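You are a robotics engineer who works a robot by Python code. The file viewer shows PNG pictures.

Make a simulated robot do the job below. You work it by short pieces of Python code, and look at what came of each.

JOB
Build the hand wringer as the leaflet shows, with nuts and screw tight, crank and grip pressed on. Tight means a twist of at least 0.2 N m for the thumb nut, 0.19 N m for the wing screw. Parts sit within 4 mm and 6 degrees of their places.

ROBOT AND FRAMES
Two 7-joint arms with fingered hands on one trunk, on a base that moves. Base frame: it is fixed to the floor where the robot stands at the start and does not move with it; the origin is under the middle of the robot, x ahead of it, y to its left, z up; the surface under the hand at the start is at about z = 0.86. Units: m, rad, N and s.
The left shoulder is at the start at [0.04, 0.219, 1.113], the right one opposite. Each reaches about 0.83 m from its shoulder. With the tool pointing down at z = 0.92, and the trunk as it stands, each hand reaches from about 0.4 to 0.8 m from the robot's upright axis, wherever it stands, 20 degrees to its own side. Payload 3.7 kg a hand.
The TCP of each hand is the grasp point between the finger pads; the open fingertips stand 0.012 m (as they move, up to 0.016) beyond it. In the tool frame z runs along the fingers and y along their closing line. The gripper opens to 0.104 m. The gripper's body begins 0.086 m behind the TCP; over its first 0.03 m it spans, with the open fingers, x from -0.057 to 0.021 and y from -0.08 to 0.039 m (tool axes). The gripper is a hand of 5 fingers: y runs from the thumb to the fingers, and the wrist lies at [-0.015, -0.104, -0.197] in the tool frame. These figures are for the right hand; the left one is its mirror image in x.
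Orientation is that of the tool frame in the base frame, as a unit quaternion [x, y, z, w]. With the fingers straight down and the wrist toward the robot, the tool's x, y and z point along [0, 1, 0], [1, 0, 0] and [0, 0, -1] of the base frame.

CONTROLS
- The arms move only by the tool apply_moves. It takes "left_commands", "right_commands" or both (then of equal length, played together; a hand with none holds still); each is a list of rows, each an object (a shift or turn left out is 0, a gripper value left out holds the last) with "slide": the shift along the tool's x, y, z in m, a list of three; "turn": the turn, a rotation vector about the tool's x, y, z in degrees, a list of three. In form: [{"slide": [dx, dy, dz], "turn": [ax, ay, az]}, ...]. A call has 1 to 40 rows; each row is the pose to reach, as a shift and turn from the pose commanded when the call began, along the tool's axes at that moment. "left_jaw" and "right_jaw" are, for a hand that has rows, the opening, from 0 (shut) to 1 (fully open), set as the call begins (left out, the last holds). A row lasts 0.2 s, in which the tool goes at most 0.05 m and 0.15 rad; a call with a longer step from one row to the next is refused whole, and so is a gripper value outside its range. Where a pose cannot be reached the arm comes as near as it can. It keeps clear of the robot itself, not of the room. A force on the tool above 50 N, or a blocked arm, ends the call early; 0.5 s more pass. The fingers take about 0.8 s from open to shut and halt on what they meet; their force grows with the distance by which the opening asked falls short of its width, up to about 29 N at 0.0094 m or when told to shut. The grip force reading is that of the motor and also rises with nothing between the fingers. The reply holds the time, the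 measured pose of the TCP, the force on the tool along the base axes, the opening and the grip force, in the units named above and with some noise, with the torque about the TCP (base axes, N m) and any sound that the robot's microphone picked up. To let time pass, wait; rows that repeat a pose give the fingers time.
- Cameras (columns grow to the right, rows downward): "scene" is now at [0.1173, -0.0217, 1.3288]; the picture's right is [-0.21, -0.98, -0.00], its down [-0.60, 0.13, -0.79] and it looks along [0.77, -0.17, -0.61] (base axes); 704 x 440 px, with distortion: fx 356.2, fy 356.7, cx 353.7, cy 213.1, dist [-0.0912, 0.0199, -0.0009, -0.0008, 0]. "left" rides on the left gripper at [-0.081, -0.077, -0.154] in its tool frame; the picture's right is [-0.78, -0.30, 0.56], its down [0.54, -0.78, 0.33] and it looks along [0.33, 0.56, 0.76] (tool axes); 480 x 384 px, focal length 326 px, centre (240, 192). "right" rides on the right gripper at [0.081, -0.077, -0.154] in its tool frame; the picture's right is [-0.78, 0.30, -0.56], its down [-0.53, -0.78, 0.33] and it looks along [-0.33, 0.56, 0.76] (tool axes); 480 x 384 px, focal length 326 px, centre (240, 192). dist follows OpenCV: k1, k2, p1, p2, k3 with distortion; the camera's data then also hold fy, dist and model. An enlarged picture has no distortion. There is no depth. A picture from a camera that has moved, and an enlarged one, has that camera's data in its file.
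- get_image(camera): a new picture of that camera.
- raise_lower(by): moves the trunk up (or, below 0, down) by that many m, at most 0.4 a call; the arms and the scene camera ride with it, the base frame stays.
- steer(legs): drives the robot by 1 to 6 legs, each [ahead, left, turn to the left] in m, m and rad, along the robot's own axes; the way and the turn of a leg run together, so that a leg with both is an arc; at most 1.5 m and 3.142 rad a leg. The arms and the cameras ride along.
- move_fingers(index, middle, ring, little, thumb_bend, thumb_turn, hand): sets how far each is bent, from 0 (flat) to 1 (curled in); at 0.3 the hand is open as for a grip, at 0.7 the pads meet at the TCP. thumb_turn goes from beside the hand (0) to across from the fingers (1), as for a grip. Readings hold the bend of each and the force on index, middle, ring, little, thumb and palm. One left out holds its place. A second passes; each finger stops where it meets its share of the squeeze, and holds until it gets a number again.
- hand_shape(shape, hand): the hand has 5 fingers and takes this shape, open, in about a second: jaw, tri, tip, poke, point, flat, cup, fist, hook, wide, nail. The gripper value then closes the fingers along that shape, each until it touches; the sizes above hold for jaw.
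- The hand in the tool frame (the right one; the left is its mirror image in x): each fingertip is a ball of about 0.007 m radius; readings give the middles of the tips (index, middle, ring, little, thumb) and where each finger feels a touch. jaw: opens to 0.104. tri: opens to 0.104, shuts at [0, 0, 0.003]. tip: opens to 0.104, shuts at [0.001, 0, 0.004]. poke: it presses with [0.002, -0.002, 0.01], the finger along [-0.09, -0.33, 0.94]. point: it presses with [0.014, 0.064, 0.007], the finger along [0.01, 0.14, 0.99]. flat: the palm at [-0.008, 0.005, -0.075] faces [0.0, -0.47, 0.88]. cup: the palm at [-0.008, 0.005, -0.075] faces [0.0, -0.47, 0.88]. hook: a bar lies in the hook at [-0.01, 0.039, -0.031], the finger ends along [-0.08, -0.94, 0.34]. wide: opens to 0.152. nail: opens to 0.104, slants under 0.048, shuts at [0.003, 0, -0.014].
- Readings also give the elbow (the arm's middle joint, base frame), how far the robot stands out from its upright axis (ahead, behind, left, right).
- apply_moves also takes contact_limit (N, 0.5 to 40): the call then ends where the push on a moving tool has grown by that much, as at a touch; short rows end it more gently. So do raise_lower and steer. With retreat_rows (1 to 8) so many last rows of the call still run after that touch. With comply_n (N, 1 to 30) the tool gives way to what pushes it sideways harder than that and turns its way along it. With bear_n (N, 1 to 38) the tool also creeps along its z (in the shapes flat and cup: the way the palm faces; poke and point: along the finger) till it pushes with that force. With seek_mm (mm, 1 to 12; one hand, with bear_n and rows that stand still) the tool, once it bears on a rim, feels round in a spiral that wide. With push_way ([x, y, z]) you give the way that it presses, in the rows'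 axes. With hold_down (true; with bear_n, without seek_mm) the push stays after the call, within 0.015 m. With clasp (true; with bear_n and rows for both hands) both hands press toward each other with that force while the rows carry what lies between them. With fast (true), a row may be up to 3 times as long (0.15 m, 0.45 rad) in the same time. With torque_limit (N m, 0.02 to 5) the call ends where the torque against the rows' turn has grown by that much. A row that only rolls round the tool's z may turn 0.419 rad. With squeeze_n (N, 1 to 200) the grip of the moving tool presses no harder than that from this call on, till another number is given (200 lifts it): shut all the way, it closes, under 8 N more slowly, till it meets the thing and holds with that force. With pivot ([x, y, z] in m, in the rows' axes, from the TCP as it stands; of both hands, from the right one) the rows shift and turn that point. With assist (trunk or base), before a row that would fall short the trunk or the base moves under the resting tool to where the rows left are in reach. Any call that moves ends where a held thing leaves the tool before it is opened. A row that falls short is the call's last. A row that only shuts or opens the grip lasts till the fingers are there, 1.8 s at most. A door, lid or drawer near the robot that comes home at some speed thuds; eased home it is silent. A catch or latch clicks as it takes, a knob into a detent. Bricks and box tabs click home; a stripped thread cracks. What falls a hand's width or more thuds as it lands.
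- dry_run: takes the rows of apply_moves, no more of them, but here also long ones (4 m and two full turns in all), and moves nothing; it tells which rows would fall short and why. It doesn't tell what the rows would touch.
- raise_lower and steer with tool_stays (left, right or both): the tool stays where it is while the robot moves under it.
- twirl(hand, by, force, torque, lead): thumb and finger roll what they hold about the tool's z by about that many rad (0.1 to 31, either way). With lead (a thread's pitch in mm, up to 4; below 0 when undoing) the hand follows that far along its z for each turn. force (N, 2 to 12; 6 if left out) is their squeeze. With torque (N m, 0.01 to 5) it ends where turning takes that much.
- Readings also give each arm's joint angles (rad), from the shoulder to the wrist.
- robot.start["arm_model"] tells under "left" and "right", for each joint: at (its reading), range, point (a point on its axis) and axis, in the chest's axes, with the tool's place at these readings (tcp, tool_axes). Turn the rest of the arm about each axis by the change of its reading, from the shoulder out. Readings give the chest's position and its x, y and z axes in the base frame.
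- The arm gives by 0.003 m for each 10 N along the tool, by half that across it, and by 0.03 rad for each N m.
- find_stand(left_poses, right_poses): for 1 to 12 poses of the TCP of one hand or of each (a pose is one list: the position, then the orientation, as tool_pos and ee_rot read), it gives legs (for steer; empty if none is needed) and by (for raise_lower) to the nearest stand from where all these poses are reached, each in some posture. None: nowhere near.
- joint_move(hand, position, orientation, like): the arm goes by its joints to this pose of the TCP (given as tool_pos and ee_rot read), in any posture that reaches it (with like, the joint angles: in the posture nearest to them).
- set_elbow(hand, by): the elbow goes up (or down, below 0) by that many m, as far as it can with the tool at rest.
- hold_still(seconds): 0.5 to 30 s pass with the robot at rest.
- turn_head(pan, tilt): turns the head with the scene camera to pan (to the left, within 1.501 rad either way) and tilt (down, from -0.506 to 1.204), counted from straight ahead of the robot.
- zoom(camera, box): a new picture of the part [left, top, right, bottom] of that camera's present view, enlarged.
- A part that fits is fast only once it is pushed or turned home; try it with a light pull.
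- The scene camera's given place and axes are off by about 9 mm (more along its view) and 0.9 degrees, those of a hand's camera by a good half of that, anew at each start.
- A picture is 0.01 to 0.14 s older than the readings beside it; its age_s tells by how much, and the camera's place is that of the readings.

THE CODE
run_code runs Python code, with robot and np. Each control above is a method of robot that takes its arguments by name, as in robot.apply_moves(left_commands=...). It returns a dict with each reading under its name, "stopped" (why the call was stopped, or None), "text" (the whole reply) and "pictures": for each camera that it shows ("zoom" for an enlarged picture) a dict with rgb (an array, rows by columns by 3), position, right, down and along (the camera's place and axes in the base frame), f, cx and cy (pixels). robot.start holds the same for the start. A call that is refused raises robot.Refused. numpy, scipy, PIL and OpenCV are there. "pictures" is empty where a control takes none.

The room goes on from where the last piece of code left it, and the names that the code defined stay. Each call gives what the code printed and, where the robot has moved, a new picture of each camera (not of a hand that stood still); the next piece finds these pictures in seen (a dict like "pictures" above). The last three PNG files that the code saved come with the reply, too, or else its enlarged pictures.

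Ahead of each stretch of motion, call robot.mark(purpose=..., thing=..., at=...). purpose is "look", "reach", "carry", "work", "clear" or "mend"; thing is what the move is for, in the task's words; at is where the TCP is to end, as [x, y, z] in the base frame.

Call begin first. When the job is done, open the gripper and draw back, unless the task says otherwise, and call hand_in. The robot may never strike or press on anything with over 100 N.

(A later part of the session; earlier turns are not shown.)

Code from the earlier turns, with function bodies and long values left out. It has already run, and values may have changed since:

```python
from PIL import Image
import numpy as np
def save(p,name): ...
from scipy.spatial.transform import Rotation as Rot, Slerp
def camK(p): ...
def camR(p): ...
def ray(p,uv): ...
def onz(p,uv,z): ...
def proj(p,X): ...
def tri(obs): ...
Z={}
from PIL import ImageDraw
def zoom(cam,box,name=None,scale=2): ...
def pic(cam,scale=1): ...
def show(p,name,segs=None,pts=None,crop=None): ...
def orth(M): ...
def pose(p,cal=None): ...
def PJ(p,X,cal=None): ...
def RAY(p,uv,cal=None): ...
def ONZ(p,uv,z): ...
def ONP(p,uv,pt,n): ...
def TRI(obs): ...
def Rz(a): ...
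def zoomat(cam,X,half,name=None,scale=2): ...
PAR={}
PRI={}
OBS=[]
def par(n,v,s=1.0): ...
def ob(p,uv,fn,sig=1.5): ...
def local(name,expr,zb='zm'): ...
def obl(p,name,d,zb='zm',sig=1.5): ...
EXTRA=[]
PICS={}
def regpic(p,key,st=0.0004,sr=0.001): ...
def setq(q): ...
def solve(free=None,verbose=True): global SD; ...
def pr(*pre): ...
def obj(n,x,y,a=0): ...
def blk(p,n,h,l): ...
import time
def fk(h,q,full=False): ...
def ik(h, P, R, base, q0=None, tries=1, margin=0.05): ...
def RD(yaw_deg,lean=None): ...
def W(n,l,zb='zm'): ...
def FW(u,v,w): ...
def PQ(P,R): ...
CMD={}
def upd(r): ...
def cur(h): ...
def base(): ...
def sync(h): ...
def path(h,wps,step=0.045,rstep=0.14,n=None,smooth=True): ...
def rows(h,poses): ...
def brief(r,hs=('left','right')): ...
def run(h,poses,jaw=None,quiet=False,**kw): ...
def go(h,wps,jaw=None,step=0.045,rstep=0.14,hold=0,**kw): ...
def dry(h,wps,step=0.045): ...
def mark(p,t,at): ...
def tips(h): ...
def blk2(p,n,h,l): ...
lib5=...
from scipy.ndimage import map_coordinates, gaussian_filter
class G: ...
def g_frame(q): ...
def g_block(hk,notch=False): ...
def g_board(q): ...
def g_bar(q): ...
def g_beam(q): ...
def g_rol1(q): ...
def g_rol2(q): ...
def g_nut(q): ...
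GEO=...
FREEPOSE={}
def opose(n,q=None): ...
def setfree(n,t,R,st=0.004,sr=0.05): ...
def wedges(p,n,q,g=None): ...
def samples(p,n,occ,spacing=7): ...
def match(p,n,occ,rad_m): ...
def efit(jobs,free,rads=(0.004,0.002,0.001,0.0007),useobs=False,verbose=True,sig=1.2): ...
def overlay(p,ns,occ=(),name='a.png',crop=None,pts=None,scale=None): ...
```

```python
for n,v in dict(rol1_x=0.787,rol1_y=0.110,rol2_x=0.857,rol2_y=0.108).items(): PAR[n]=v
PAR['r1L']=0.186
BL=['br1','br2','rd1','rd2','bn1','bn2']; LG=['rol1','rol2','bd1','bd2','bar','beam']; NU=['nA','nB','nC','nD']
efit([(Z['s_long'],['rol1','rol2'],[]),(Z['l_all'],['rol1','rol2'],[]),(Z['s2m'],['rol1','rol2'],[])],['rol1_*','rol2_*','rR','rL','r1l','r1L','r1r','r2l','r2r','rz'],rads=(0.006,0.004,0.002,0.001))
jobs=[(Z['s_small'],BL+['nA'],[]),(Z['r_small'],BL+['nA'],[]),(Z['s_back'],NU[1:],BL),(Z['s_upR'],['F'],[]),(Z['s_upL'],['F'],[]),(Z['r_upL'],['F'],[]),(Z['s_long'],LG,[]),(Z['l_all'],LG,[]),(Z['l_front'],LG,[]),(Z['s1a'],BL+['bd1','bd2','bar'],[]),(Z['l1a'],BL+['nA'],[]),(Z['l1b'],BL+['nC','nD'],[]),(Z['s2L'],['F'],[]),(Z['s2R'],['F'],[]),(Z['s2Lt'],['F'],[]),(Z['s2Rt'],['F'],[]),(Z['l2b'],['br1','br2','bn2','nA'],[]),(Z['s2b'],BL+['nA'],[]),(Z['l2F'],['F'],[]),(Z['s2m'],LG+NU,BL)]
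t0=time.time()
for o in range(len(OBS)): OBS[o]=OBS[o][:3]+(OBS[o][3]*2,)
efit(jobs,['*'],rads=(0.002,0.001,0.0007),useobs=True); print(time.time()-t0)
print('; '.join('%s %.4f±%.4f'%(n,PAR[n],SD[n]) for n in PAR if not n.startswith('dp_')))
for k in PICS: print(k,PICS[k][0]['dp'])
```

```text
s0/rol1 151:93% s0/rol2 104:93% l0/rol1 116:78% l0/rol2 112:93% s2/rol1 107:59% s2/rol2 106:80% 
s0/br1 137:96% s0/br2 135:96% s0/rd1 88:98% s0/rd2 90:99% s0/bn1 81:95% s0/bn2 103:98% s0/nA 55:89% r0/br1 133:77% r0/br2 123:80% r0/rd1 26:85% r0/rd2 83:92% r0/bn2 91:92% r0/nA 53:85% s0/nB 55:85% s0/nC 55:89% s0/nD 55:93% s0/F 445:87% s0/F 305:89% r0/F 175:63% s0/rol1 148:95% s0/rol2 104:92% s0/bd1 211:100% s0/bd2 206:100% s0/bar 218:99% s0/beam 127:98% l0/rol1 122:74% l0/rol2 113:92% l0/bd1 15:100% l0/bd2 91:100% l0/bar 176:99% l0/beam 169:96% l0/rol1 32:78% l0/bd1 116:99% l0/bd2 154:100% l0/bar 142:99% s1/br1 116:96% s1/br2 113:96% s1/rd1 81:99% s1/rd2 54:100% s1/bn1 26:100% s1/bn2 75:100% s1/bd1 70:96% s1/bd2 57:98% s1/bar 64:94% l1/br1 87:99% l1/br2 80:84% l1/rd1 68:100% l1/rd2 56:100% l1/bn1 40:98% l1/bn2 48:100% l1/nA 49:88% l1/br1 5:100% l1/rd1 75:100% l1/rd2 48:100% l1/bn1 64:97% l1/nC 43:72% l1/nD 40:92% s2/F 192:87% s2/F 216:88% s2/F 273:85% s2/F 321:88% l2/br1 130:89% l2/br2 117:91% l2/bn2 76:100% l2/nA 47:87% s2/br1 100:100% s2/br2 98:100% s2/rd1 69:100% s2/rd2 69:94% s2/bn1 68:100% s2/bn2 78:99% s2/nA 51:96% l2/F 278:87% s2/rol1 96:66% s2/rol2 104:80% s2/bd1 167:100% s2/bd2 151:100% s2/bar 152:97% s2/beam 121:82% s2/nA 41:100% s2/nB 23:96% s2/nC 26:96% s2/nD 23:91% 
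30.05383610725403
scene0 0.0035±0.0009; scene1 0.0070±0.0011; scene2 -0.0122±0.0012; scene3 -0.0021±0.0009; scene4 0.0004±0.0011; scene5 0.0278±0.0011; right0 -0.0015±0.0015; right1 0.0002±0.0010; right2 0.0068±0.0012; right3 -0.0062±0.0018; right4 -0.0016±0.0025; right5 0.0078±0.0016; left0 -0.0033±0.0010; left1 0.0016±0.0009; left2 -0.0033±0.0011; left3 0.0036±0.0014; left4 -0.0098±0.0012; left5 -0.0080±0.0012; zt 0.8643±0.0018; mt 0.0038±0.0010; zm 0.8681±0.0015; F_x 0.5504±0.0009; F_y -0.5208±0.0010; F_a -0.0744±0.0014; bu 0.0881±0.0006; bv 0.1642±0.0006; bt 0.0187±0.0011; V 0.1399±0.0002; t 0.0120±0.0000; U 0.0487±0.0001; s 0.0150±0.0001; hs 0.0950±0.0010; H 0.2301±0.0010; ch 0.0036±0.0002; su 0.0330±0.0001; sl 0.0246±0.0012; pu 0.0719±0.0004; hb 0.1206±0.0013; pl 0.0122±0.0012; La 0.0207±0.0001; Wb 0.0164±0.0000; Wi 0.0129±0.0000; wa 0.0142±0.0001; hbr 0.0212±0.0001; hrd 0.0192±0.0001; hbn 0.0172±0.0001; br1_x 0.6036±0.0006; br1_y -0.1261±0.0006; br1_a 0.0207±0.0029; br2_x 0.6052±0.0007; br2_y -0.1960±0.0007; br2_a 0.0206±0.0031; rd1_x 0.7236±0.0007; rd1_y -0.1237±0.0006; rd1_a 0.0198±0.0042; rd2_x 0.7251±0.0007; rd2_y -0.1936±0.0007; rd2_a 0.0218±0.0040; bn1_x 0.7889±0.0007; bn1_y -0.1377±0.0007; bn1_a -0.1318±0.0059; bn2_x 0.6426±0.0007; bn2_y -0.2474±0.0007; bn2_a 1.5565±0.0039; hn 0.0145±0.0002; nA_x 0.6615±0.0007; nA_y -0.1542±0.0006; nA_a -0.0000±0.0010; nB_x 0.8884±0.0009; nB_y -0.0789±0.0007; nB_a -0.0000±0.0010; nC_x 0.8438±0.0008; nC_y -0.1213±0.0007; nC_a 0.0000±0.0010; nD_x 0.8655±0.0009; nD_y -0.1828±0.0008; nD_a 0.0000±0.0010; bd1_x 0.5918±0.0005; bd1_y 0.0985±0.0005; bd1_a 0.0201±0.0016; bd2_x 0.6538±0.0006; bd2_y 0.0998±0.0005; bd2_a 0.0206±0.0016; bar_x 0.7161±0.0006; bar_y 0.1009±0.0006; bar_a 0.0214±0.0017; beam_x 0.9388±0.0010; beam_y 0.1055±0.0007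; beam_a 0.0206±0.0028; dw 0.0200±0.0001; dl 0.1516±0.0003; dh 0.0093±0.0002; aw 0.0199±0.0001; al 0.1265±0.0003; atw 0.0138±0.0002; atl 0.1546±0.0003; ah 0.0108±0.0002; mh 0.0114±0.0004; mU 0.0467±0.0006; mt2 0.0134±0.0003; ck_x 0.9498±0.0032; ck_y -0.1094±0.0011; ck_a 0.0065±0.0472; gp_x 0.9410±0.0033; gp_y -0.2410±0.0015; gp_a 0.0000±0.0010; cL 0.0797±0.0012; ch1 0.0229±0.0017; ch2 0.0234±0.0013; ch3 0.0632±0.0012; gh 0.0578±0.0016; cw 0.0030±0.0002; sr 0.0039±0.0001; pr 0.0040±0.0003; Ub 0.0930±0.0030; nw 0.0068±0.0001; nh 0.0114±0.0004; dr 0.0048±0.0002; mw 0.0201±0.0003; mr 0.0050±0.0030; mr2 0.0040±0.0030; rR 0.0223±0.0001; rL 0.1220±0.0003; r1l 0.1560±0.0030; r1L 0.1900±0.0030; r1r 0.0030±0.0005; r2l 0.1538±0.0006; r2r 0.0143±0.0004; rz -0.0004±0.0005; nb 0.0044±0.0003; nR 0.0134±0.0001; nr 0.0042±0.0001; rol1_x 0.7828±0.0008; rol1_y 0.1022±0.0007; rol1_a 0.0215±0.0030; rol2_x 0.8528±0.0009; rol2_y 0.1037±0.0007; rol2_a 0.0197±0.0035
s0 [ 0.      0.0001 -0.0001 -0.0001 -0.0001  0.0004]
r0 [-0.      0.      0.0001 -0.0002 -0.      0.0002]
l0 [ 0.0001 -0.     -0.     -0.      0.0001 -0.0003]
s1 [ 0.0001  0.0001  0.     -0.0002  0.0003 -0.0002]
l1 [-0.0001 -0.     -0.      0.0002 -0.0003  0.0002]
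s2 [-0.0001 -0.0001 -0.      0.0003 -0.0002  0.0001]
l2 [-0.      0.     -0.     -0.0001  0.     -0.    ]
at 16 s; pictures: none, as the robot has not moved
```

```python
mark('reach','brass bearing block',W('br1',[0,0,0.014]))
r=upd(robot.hand_shape(shape='tri',hand='left')); brief(r,('left',)); print(r['left_fingertips'],r['left_bend'])
a=zoomat('scene',cur('left')[0]+[0,0,0.03],0.09,'a.png',1)
```

```text
t 16.9 stopped: None
left P [ 0.5971 -0.1192  1.0992] F [-0.8, 0.7, -0.5] M [0.05, -0.01, 0.0] w 0.0970 g 0.0 ff [0.0, 0.0, 0.1, 0.0, 0.0, 0.1] q [ 1.09  1.02 -0.58  1.49  1.88 -1.83 -1.04]
   err mm [-1.1  4.6 -2. ] deg [-0.23 -0.12  0.  ] elbow [0.3597, 0.0318, 1.1571]
[[-0.0089, 0.0591, 0.0031], [0.0094, 0.058, 0.0042], [0.0252, -0.0079, -0.0506], [0.0355, -0.0095, -0.0562], [-0.0004, -0.0591, 0.0016]] [0.31, 0.31, 0.93, 0.93, 0.33, 0.97]
at 17 s; pictures: scene, left, a.png
```

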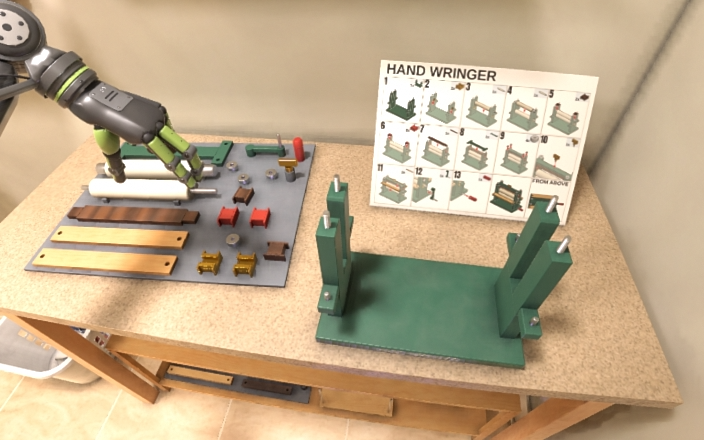

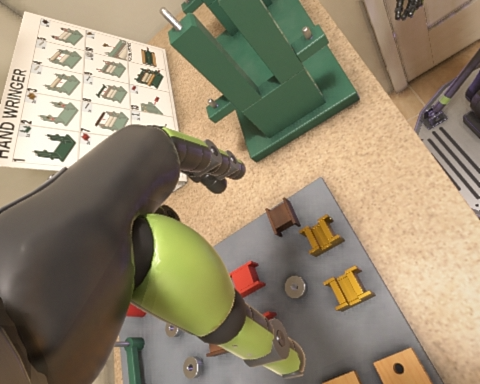

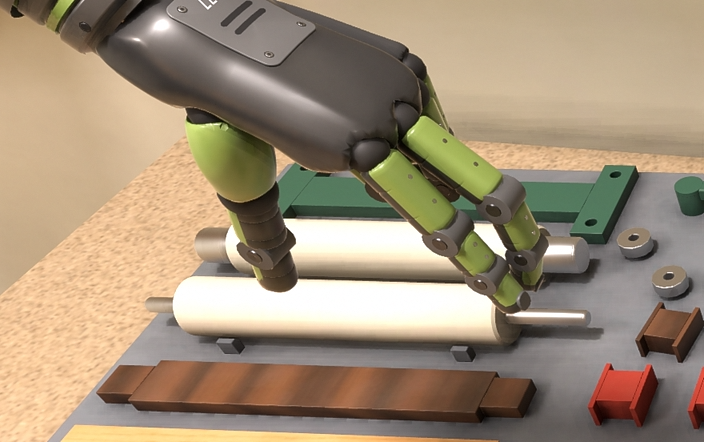

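```python
r=upd(robot.move_fingers(hand='left',index=0.5,middle=0.5,thumb_bend=0.5,ring=0.12,little=0.12)); brief(r,('left',)); print(r['left_fingertips'],r['left_bend'],r['left_shape'])
a=zoomat('scene',cur('left')[0]+[0,0,0.03],0.09,'a.png',1)
```

```text
t 19.1 stopped: None
left P [ 0.5971 -0.1211  1.1011] F [0.5, -0.6, -0.2] M [0.01, 0.02, 0.01] w 0.0523 g 0.1 ff [0.0, 0.1, 0.0, 0.1, 0.1, 0.0] q [ 1.09  1.02 -0.58  1.49  1.88 -1.83 -1.03]
   err mm [-1.1  2.7 -0.1] deg [-0.23 -0.12  0.  ] elbow [0.3612, 0.0334, 1.1567]
  * left_mean force: [0.1, -0.16, -0.09]
  * right_mean force: [0.14, -0.12, -0.08]
[[-0.006, 0.0334, 0.0035], [0.0112, 0.0335, 0.0047], [0.028, 0.0361, -0.011], [0.0404, 0.0284, -0.0249], [-0.0033, -0.0342, 0.0029]] [0.5, 0.5, 0.52, 0.6, 0.52, 0.98] fingers
at 19 s; pictures: scene, left, a.png
```

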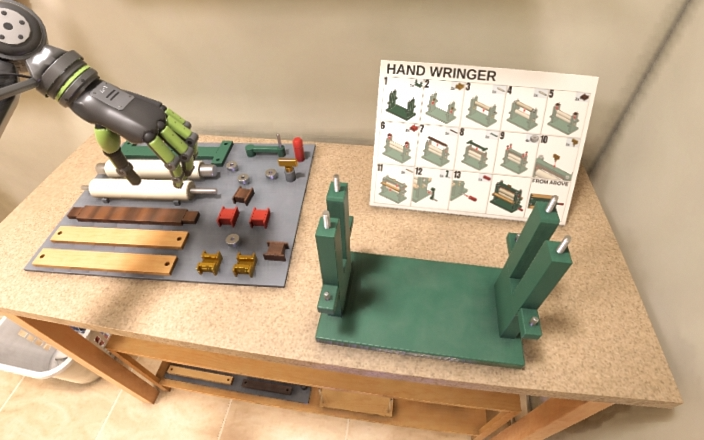

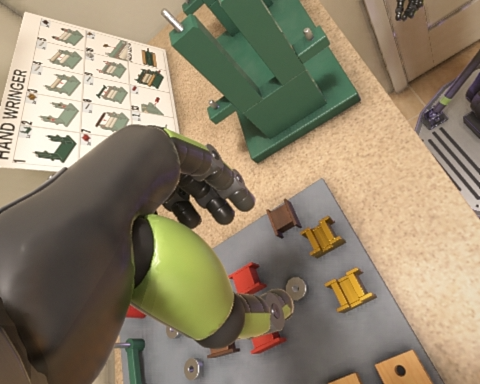

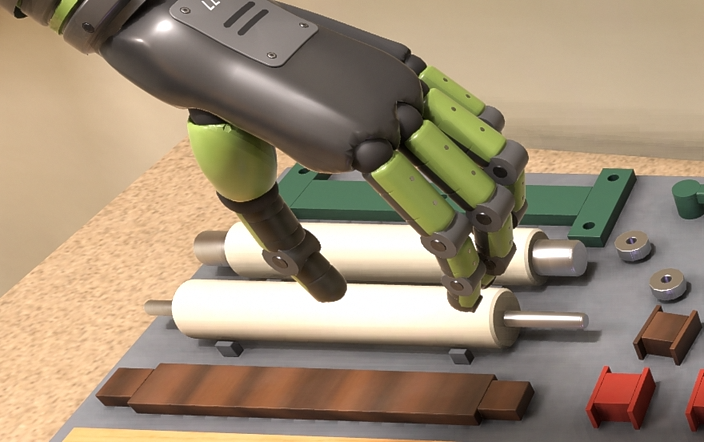

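```python
Rg=RD(-90+np.degrees(PAR['br1_a'])); Pg=W('br1',[-0.002,0,0.013])
mark('reach','brass bearing block',Pg)
CMD['left']=cur('left')
r=go('left',[(Pg+[0,0,0.05],Rg)],step=0.04); print(r['left_fingertips'],r['left_bend'],r['left_shape'])
```

```text
t 20.6 stopped: None
left P [ 0.6007 -0.1298  0.9321] F [-0.9, -0.4, 0.8] M [0.03, 0.0, 0.02] w 0.0524 g 0.0 ff [0.0, 0.0, 0.0, 0.0, 0.1, 0.1] q [ 0.72  1.   -0.61  1.48  1.75 -1.52 -1.27]
   err mm [-0.9 -3.7  1. ] deg [ 0.23  0.   -0.38] elbow [0.3287, 0.0321, 1.0975]
  * left joints allow a turn about the tool's z of: [2.094, -3.665]
[[-0.006, 0.0334, 0.0035], [0.0112, 0.0335, 0.0047], [0.0301, 0.0678, -0.0066], [0.0455, 0.0527, -0.0217], [-0.0033, -0.0342, 0.0029]] [0.5, 0.5, 0.25, 0.39, 0.5, 0.98] fingers
at 21 s; pictures: scene, left
```

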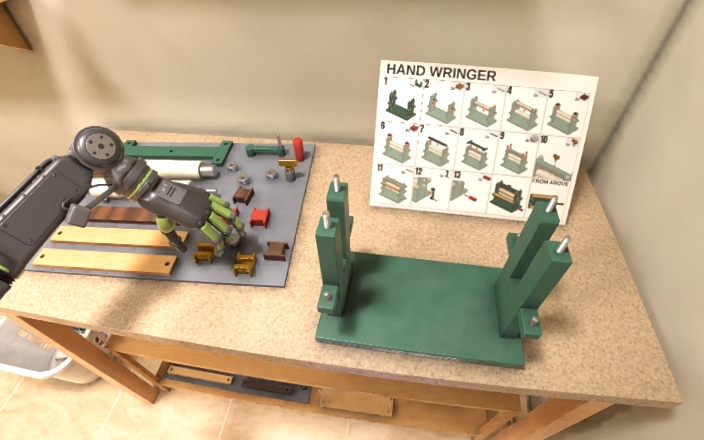

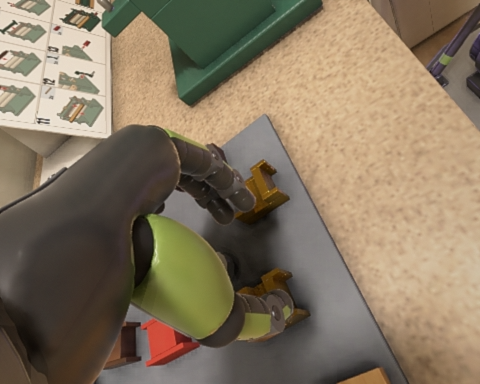

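```python
sync('left')
r=go('left',[(Pg+[0,0,0.02],Rg),(Pg,Rg)],step=0.015,squeeze_n=14); print(r['left_fingertips'],r['left_bend'],r['left_shape'])
print((tips('left')-W('br1',[0,0,0]))*1000)
a=zoomat('scene',W('br1',[0,0,0.02]),0.05); overlay(a,['br1'],pts=tips('left'),scale=1)
```

```text
t 22.2 stopped: None
left P [ 0.6003 -0.1229  0.881 ] F [1.1, -0.8, 0.6] M [0.0, -0.04, 0.01] w 0.0523 g 0.0 ff [0.5, 0.1, 0.0, 0.0, 0.0, 0.0] q [ 0.66  0.98 -0.66  1.41  1.73 -1.43 -1.37]
   err mm [-1.3  3.2 -0.1] deg [0.11 0.   0.19] elbow [0.3261, 0.0275, 1.0844]
  * left_touch: [[-0.0106, 0.0339, 0.0119], -, -, -, -]
  * left joints allow a turn about the tool's z of: [1.92, -3.84]
[[-0.006, 0.0334, 0.0035], [0.0112, 0.0335, 0.0047], [0.0307, 0.0845, -0.0119], [0.0484, 0.0662, -0.0266], [-0.0033, -0.0342, 0.0029]] [0.5, 0.5, 0.12, 0.18, 0.5, 0.98] fingers
[[ -8.5221 -30.3625   9.3272]
 [  8.6754 -30.0473   8.1274]
 [ 29.394  -80.5978  24.6259]
 [ 46.6501 -61.9077  39.3629]
 [ -7.445   37.2815  10.0625]]
at 22 s; pictures: scene, left, a.png
```

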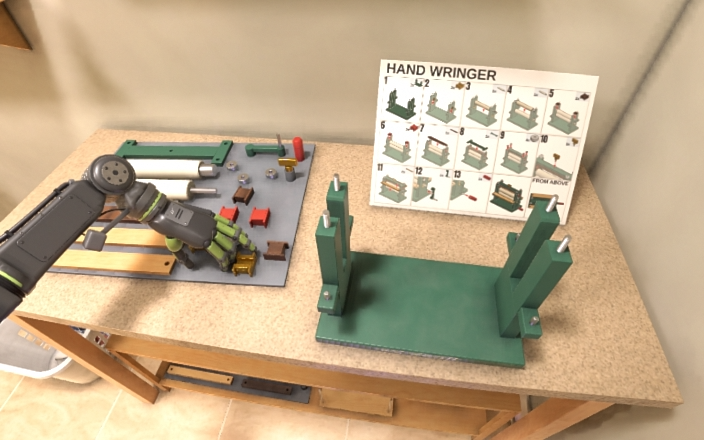

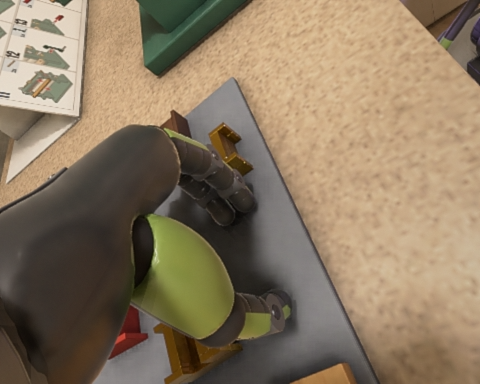

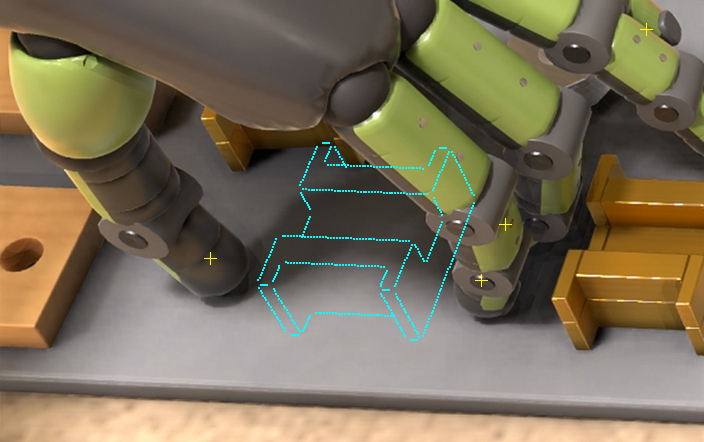

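```python
import os,glob
print(sorted(os.listdir('.'))[-30:])
print(r['text'][-900:])
a=zoom('scene',[150,195,300,290],'a.png',2)
b=zoom('left',[100,230,340,384],'b.png',2)
```

```text
['.link', '.mark', '.new', '.shown', 'a.png', 'b.png', 'c.png', 'lib1.py', 'lib2.py', 'lib3.py', 'lib4.py', 'lib5.py', 'now.json', 'pics', 'printed.txt']
05]
right_ee_rot: [0.622, -0.474, 0.213, -0.586]
right_contact_force: [-0.6, 0.4, 0.1]
right_moment: [-0.02, 0.03, 0.01]
right_width: 0.1035
right_gripper_force: 0.1
right_shape: jaw
right_bend: [0.3, 0.3, 0.3, 0.3, 0.3, 0.97]
right_finger forces: [0.0, 0.1, 0.1, 0.0, 0.0, 0.0]
right_fingertips: [[0.0062, 0.0578, 0.0028], [-0.0111, 0.0594, 0.0043], [-0.027, 0.0586, -0.0007], [-0.0434, 0.0569, -0.0188], [0.0002, -0.0584, 0.0026]]
right_joint angles: [-0.716, -0.089, 0.632, 1.592, -1.92, 1.197, -1.595]
right_elbow: [-0.0102, -0.6471, 0.9726]
left joints allow a turn about the tool's z of: [1.92, -3.84]
trunk travel left (down, up): [-0.461, 0.011]
robot x, y, heading: [0.1486, -0.4464, -0.015]
stands out: [0.509, 0.3, 0.55, 0.429]
chest position: [0.1491, -0.4462, 1.2231]
chest axes: [[0.9999, -0.0167, 0.0001], [0.0167, 0.9999, -0.001], [-0.0001, 0.001, 1.0]]
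head pan, tilt: [0.119, 0.822]
at 22 s; pictures: a.png, b.png
```

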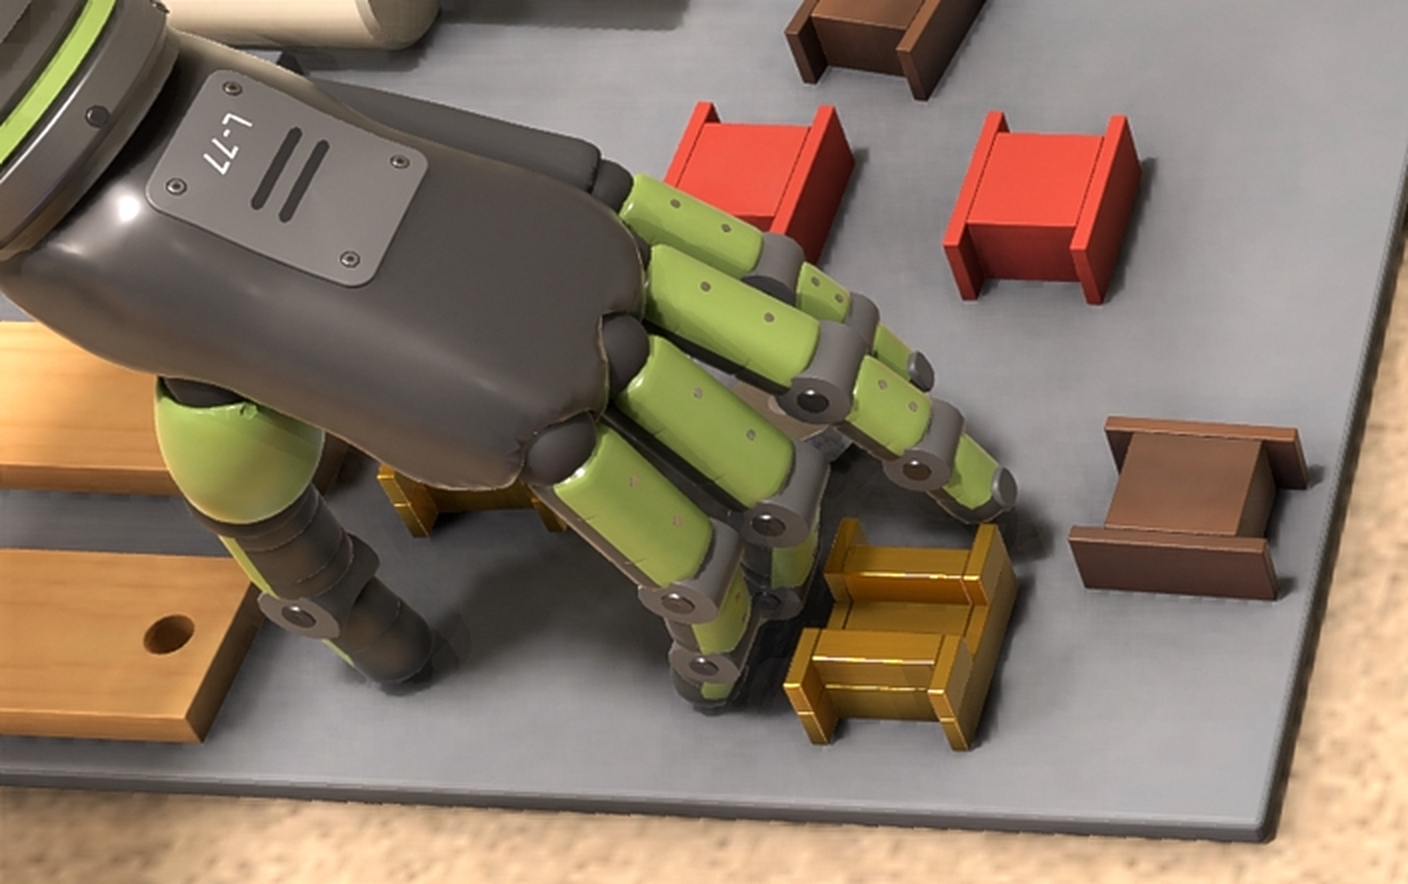

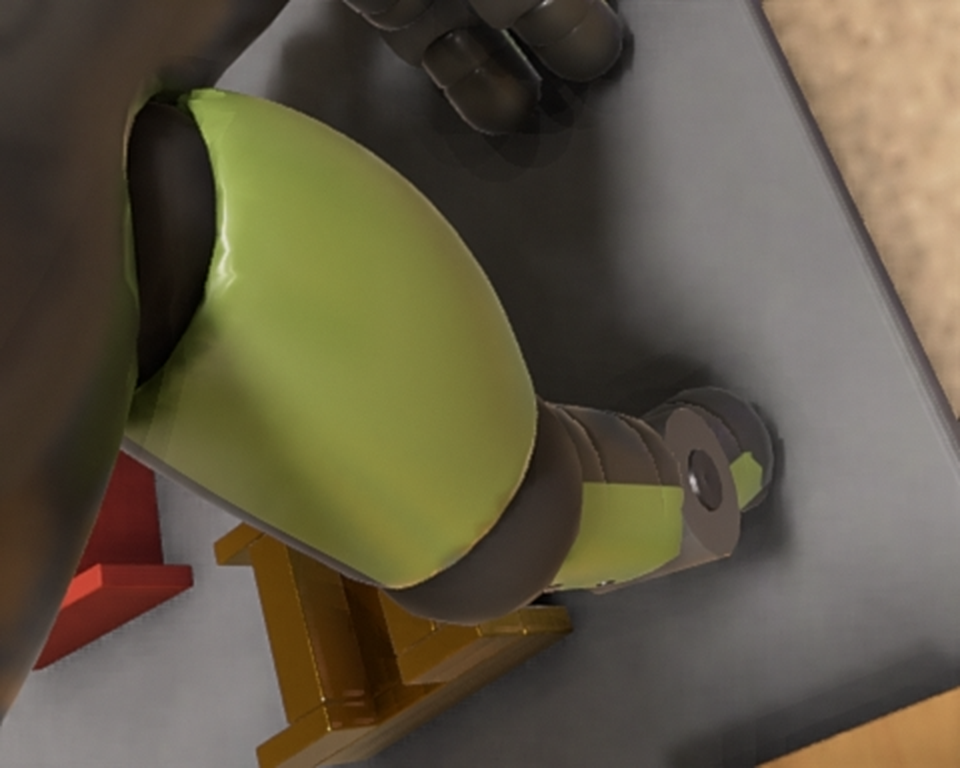

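```python
fs=sorted(os.listdir('pics')); print(fs[-24:])
```

```text
['074_right.json', '074_right.png', '074_scene.json', '074_scene.png', '076_left.json', '076_left.png', '076_right.json', '076_right.png', '076_scene.json', '076_scene.png', '078_scene.json', '078_scene.png', '079_zoom.json', '079_zoom.png', '080_left.json', '080_left.png', '080_right.json', '080_right.png', '080_scene.json', '080_scene.png', '081_zoom.json', '081_zoom.png', '082_zoom.json', '082_zoom.png']
at 22 s; pictures: none, as the robot has not moved
```

```python
print([f for f in fs if f.endswith('png')][-22:])
sc=[f for f in fs if f.endswith('scene.png')][-5:]; lf=[f for f in fs if f.endswith('left.png')][-4:]
im=Image.new('RGB',(1500,640))
for i,f in enumerate(sc): im.paste(Image.open('pics/'+f).crop((165,210,265,290)).resize((300,240),Image.LANCZOS),(300*i,0))
for i,f in enumerate(lf): im.paste(Image.open('pics/'+f).crop((200,200,380,384)).resize((360,368),Image.LANCZOS),(370*i,260))
im.save('a.png'); print(sc,lf)
```

```text
['065_zoom.png', '066_zoom.png', '068_scene.png', '069_zoom.png', '070_left.png', '070_right.png', '070_scene.png', '072_scene.png', '073_zoom.png', '074_left.png', '074_right.png', '074_scene.png', '076_left.png', '076_right.png', '076_scene.png', '078_scene.png', '079_zoom.png', '080_left.png', '080_right.png', '080_scene.png', '081_zoom.png', '082_zoom.png']
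['072_scene.png', '074_scene.png', '076_scene.png', '078_scene.png', '080_scene.png'] ['070_left.png', '074_left.png', '076_left.png', '080_left.png']
at 22 s; pictures: a.png
```

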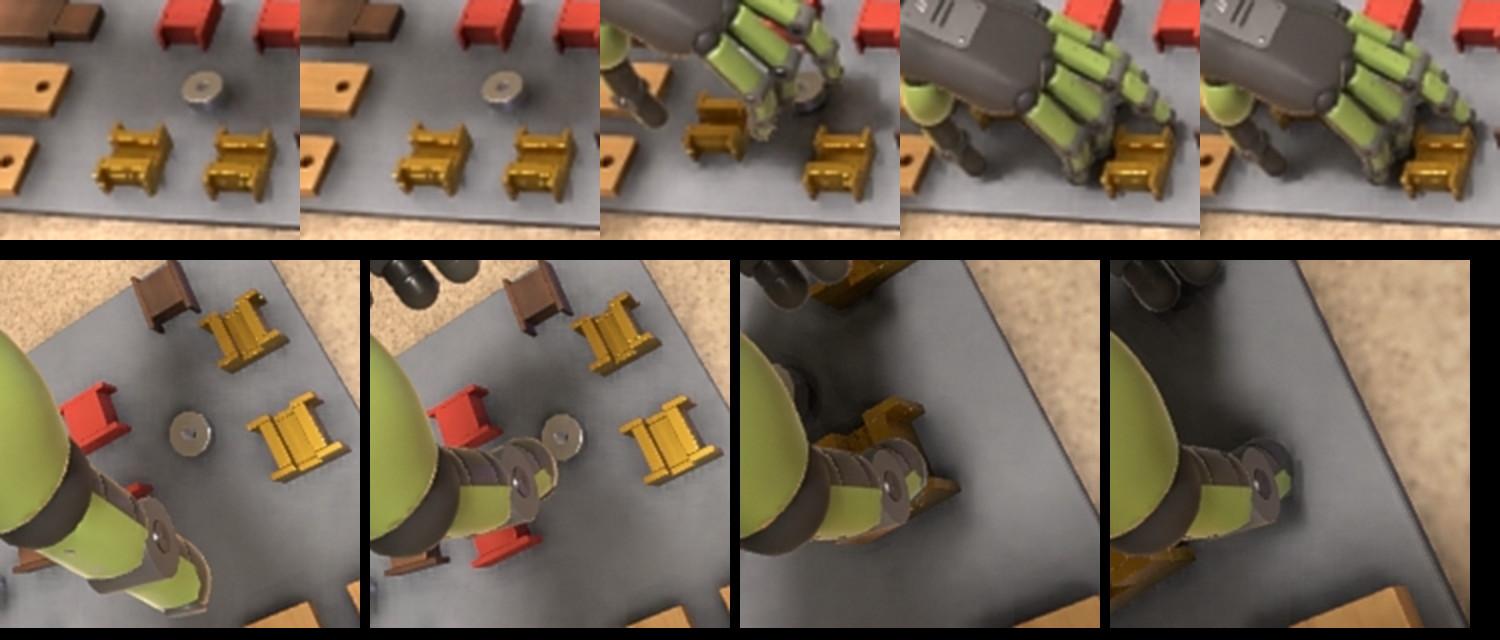

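```python
Rg=RD(-90+np.degrees(PAR['br2_a'])); Pg=W('br2',[-0.003,0,0.0145])
mark('mend','brass bearing block',Pg)
sync('left'); P=CMD['left'][0]
r=go('left',[(P+[0,0,0.036],None),(Pg+[0,0,0.036],Rg),(Pg+[0,0,0.028],Rg)],step=0.018)
a=zoom('scene',[160,200,300,290]); regpic(a,'s3'); b=zoom('left',[120,170,360,384]); regpic(b,'l3')
overlay(a,['br2','bn2','nA','rd1','rd2'],pts=tips('left'),name='a.png'); overlay(b,['br2','nA'],name='b.png',scale=1.5)
```

```text
t 24.1 stopped: None
left P [ 0.6032 -0.1955  0.9116] F [-0.5, 0.4, 0.0] M [-0.02, -0.02, -0.02] w 0.0523 g 0.0 ff [0.1, 0.1, 0.1, 0.0, 0.1, 0.0] q [ 0.71  0.91 -0.68  1.57  1.67 -1.42 -1.13]
   err mm [1.  0.6 1. ] deg [-0.23 -0.12  0.2 ] elbow [0.3416, 0.0132, 1.0753]
  * left joints allow a turn about the tool's z of: [2.269, -2.443]
at 24 s; pictures: scene, left, a.png, b.png
```

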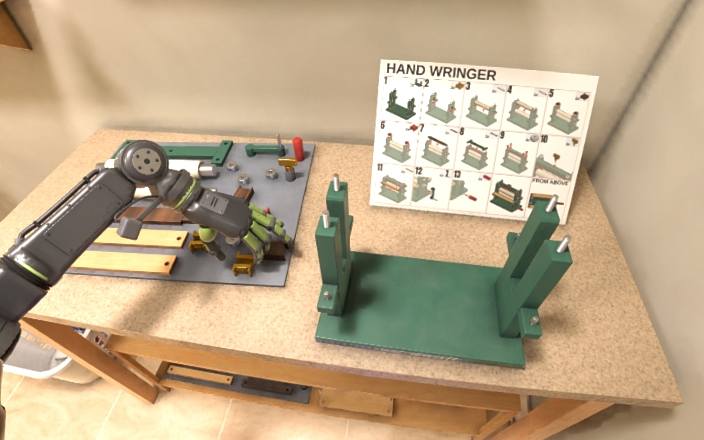

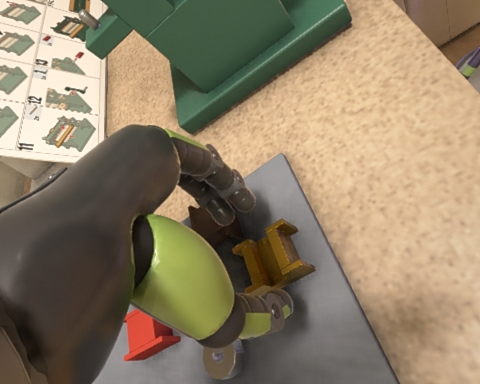

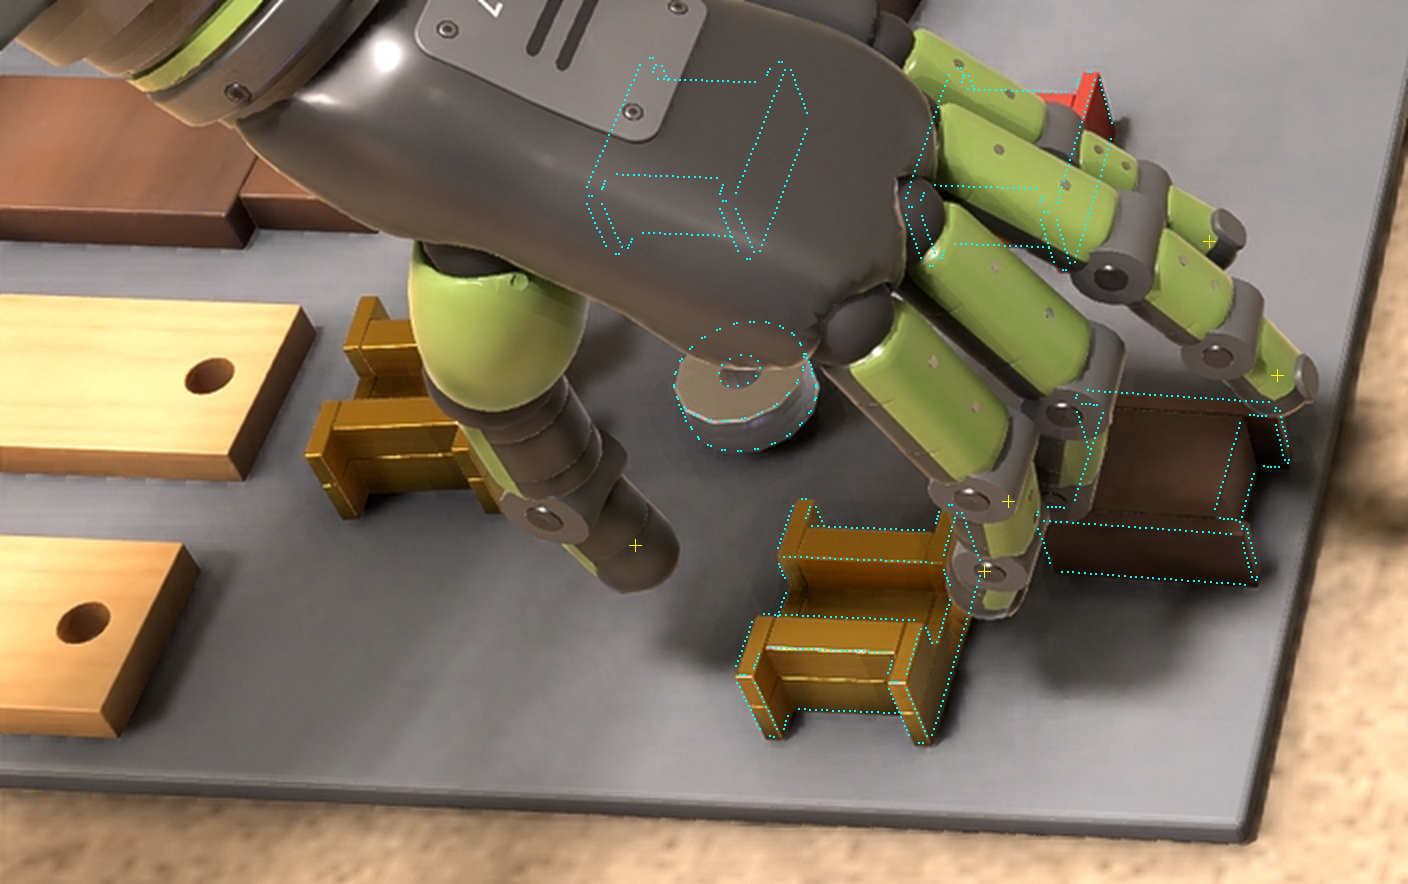

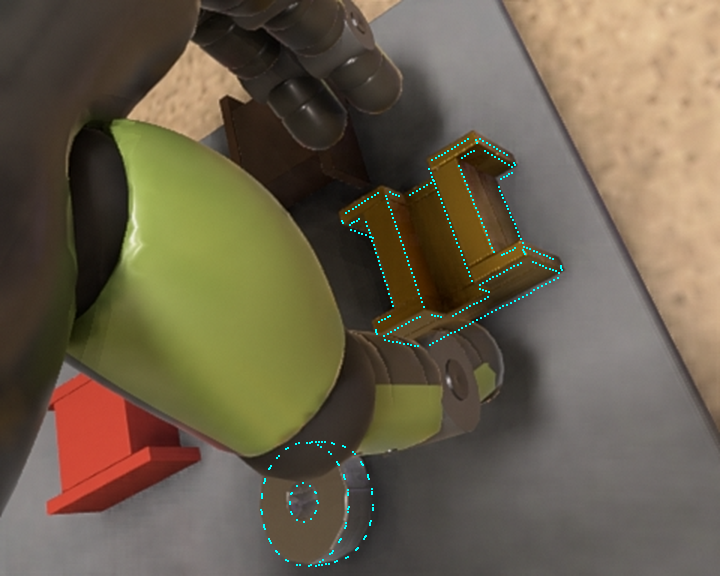

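```python
mark('reach','brass bearing block',Pg)
r=go('left',[(Pg-[0.0005,0.0003,0.0005],Rg)],step=0.012)
r=upd(robot.move_fingers(hand='left',index=0.7,middle=0.7,thumb_bend=0.7)); brief(r,('left',)); print(r['left_fingertips'],r['left_bend'])
print((tips('left')-W('br2',[0,0,0]))*1000)
a=zoomat('scene',W('br2',[0,0,0.02]),0.04); overlay(a,['br2'],pts=tips('left'),scale=1)
```

```text
t 25.0 stopped: None
left P [ 0.6036 -0.1971  0.8827] F [0.5, -0.4, 0.5] M [0.05, -0.02, 0.0] w 0.0523 g 0.1 ff [0.0, 0.0, 0.1, 0.0, 0.1, 0.1] q [ 0.67  0.88 -0.69  1.54  1.64 -1.38 -1.18]
   err mm [ 1.9 -0.7  0.6] deg [-0.23 -0.12  0.2 ] elbow [0.3405, 0.0045, 1.0684]
  * left joints allow a turn about the tool's z of: [2.269, -2.443]
t 26.3 stopped: None
left P [ 0.6045 -0.1979  0.8841] F [-0.8, 0.4, 3.8] M [-0.07, -0.06, 0.0] w 0.0294 g 9.6 ff [4.3, 6.6, 0.0, 0.0, 7.9, 0.0] q [ 0.67  0.89 -0.69  1.54  1.65 -1.38 -1.18]
   err mm [ 2.8 -1.5  2. ] deg [-0.34 -0.23  0.08] elbow [0.3387, 0.0071, 1.0681]
  * left_mean force: [0.08, 0.48, 0.61]
  * left_touch: [[-0.0075, 0.0233, 0.0065], [0.0095, 0.023, 0.0123], -, -, [-0.004, -0.0101, 0.0052]]
  * right_mean force: [-0.09, 0.29, 0.1]
[[-0.008, 0.0283, 0.0074], [0.0114, 0.0266, 0.0079], [0.0307, 0.0845, -0.0119], [0.0489, 0.0707, -0.0292], [-0.0058, -0.0161, 0.0053]] [0.51, 0.53, 0.12, 0.1, 0.68, 0.98]
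[[ -8.015  -30.392    8.7339]
 [ 11.3448 -28.2684   8.2999]
 [ 31.8324 -85.6107  28.5252]
 [ 49.6542 -71.3107  45.813 ]
 [ -6.8002  14.0574  10.5742]]
at 26 s; pictures: scene, left, a.png
```

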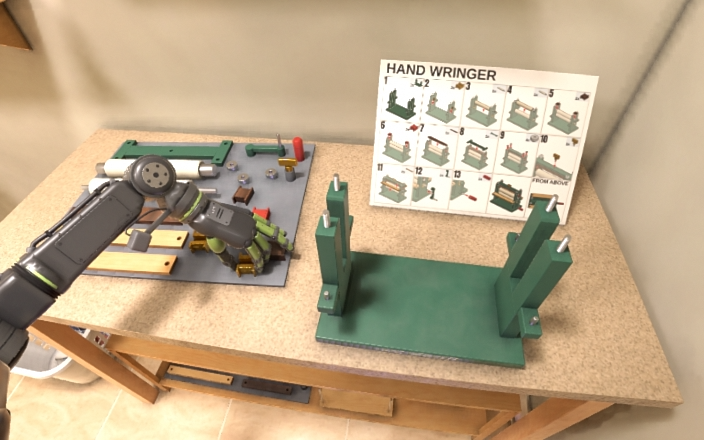

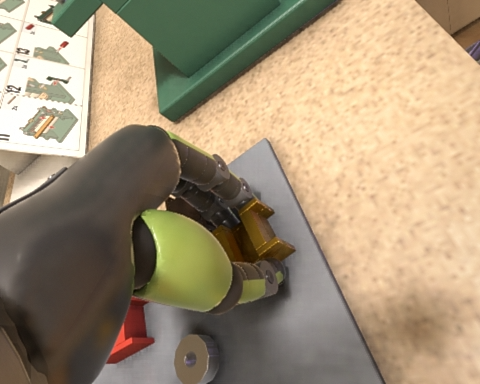

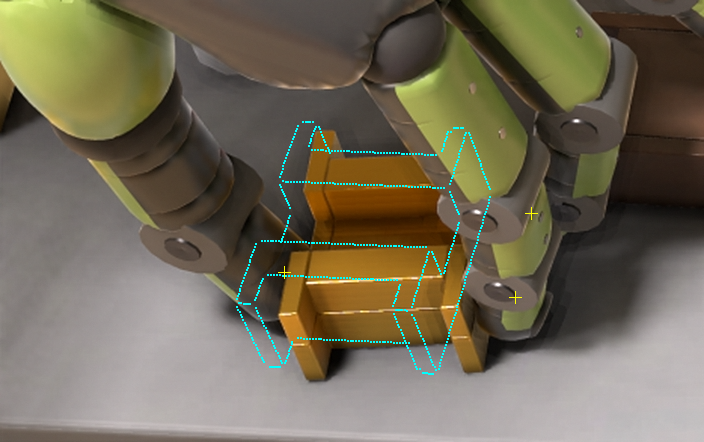

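```python
fa=np.degrees(PAR['F_a']); V=PAR['V'];H=PAR['H']
Rs=RD(-90+fa); Ps=FW(-0.002,V+0.007,H+0.048)
mark('carry','brass bearing block',FW(0,V,H-0.04))
CMD['left']=(Pg.copy(),Rg); P=Pg
r=go('left',[(P+[0,0,0.008],None),(P+[0,0,0.02],None)],step=0.01,quiet=True); print(r['left_finger forces'],r['left_contact_force'],r['stopped'])
if r['stopped'] is None and min(np.array(r['left_finger forces'])[[0,1,4]])>1:
    r=go('left',[(P+[-0.01,-0.02,0.2],None),([Ps[0]+0.015,Ps[1]+0.09,Ps[2]+0.012],Rs),(Ps+[0,0.01,0.008],Rs),(Ps,Rs)],step=0.04)
print(r['left_fingertips'])
def held_init(n,h,tl,Rl=None,st=0.004,sr=0.08):
    P,R=cur(h); setfree(n,P+R@np.array(tl),R@Rl,st,sr)
RB=RD(-90).T   # block axes in the tool frame
held_init('br2','left',[0.003,0.007,0.016],RB)
a=zoomat('scene',FW(0,V,H+0.02),0.055); regpic(a,'s4'); b=zoom('left',[170,150,350,330]); regpic(b,'l4'); b2=pic('left',2); regpic(b2,'l4')
overlay(a,['br2','F'],name='a.png'); overlay(b,['br2','F'],name='b.png')
```

```text
[4.7, 2.7, 0.1, 0.0, 7.7, 0.0] [-0.2, 0.1, -2.1] None
t 30.5 stopped: None
left P [ 0.5637 -0.3719  1.1434] F [1.3, 0.2, -1.7] M [0.02, 0.01, 0.0] w 0.0291 g 7.1 ff [4.8, 2.7, 0.1, 0.0, 7.7, 0.1] q [ 1.27  0.57 -0.75  1.8   1.75 -1.67 -0.42]
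   err mm [4.4 2.2 0.9] deg [-0.24 -0.22  0.13] elbow [0.459, -0.0741, 1.1575]
  * left_touch: [[-0.0085, 0.0238, 0.0058], [0.0117, 0.0207, 0.0096], -, -, [-0.0051, -0.0101, 0.0044]]
  * left joints allow a turn about the tool's z of: [2.443, -3.84]
[[-0.008, 0.0283, 0.0074], [0.0109, 0.0273, 0.0106], [0.0307, 0.0845, -0.0119], [0.0489, 0.0707, -0.0292], [-0.0058, -0.0157, 0.004]]
at 30 s; pictures: scene, left, a.png, b.png
```

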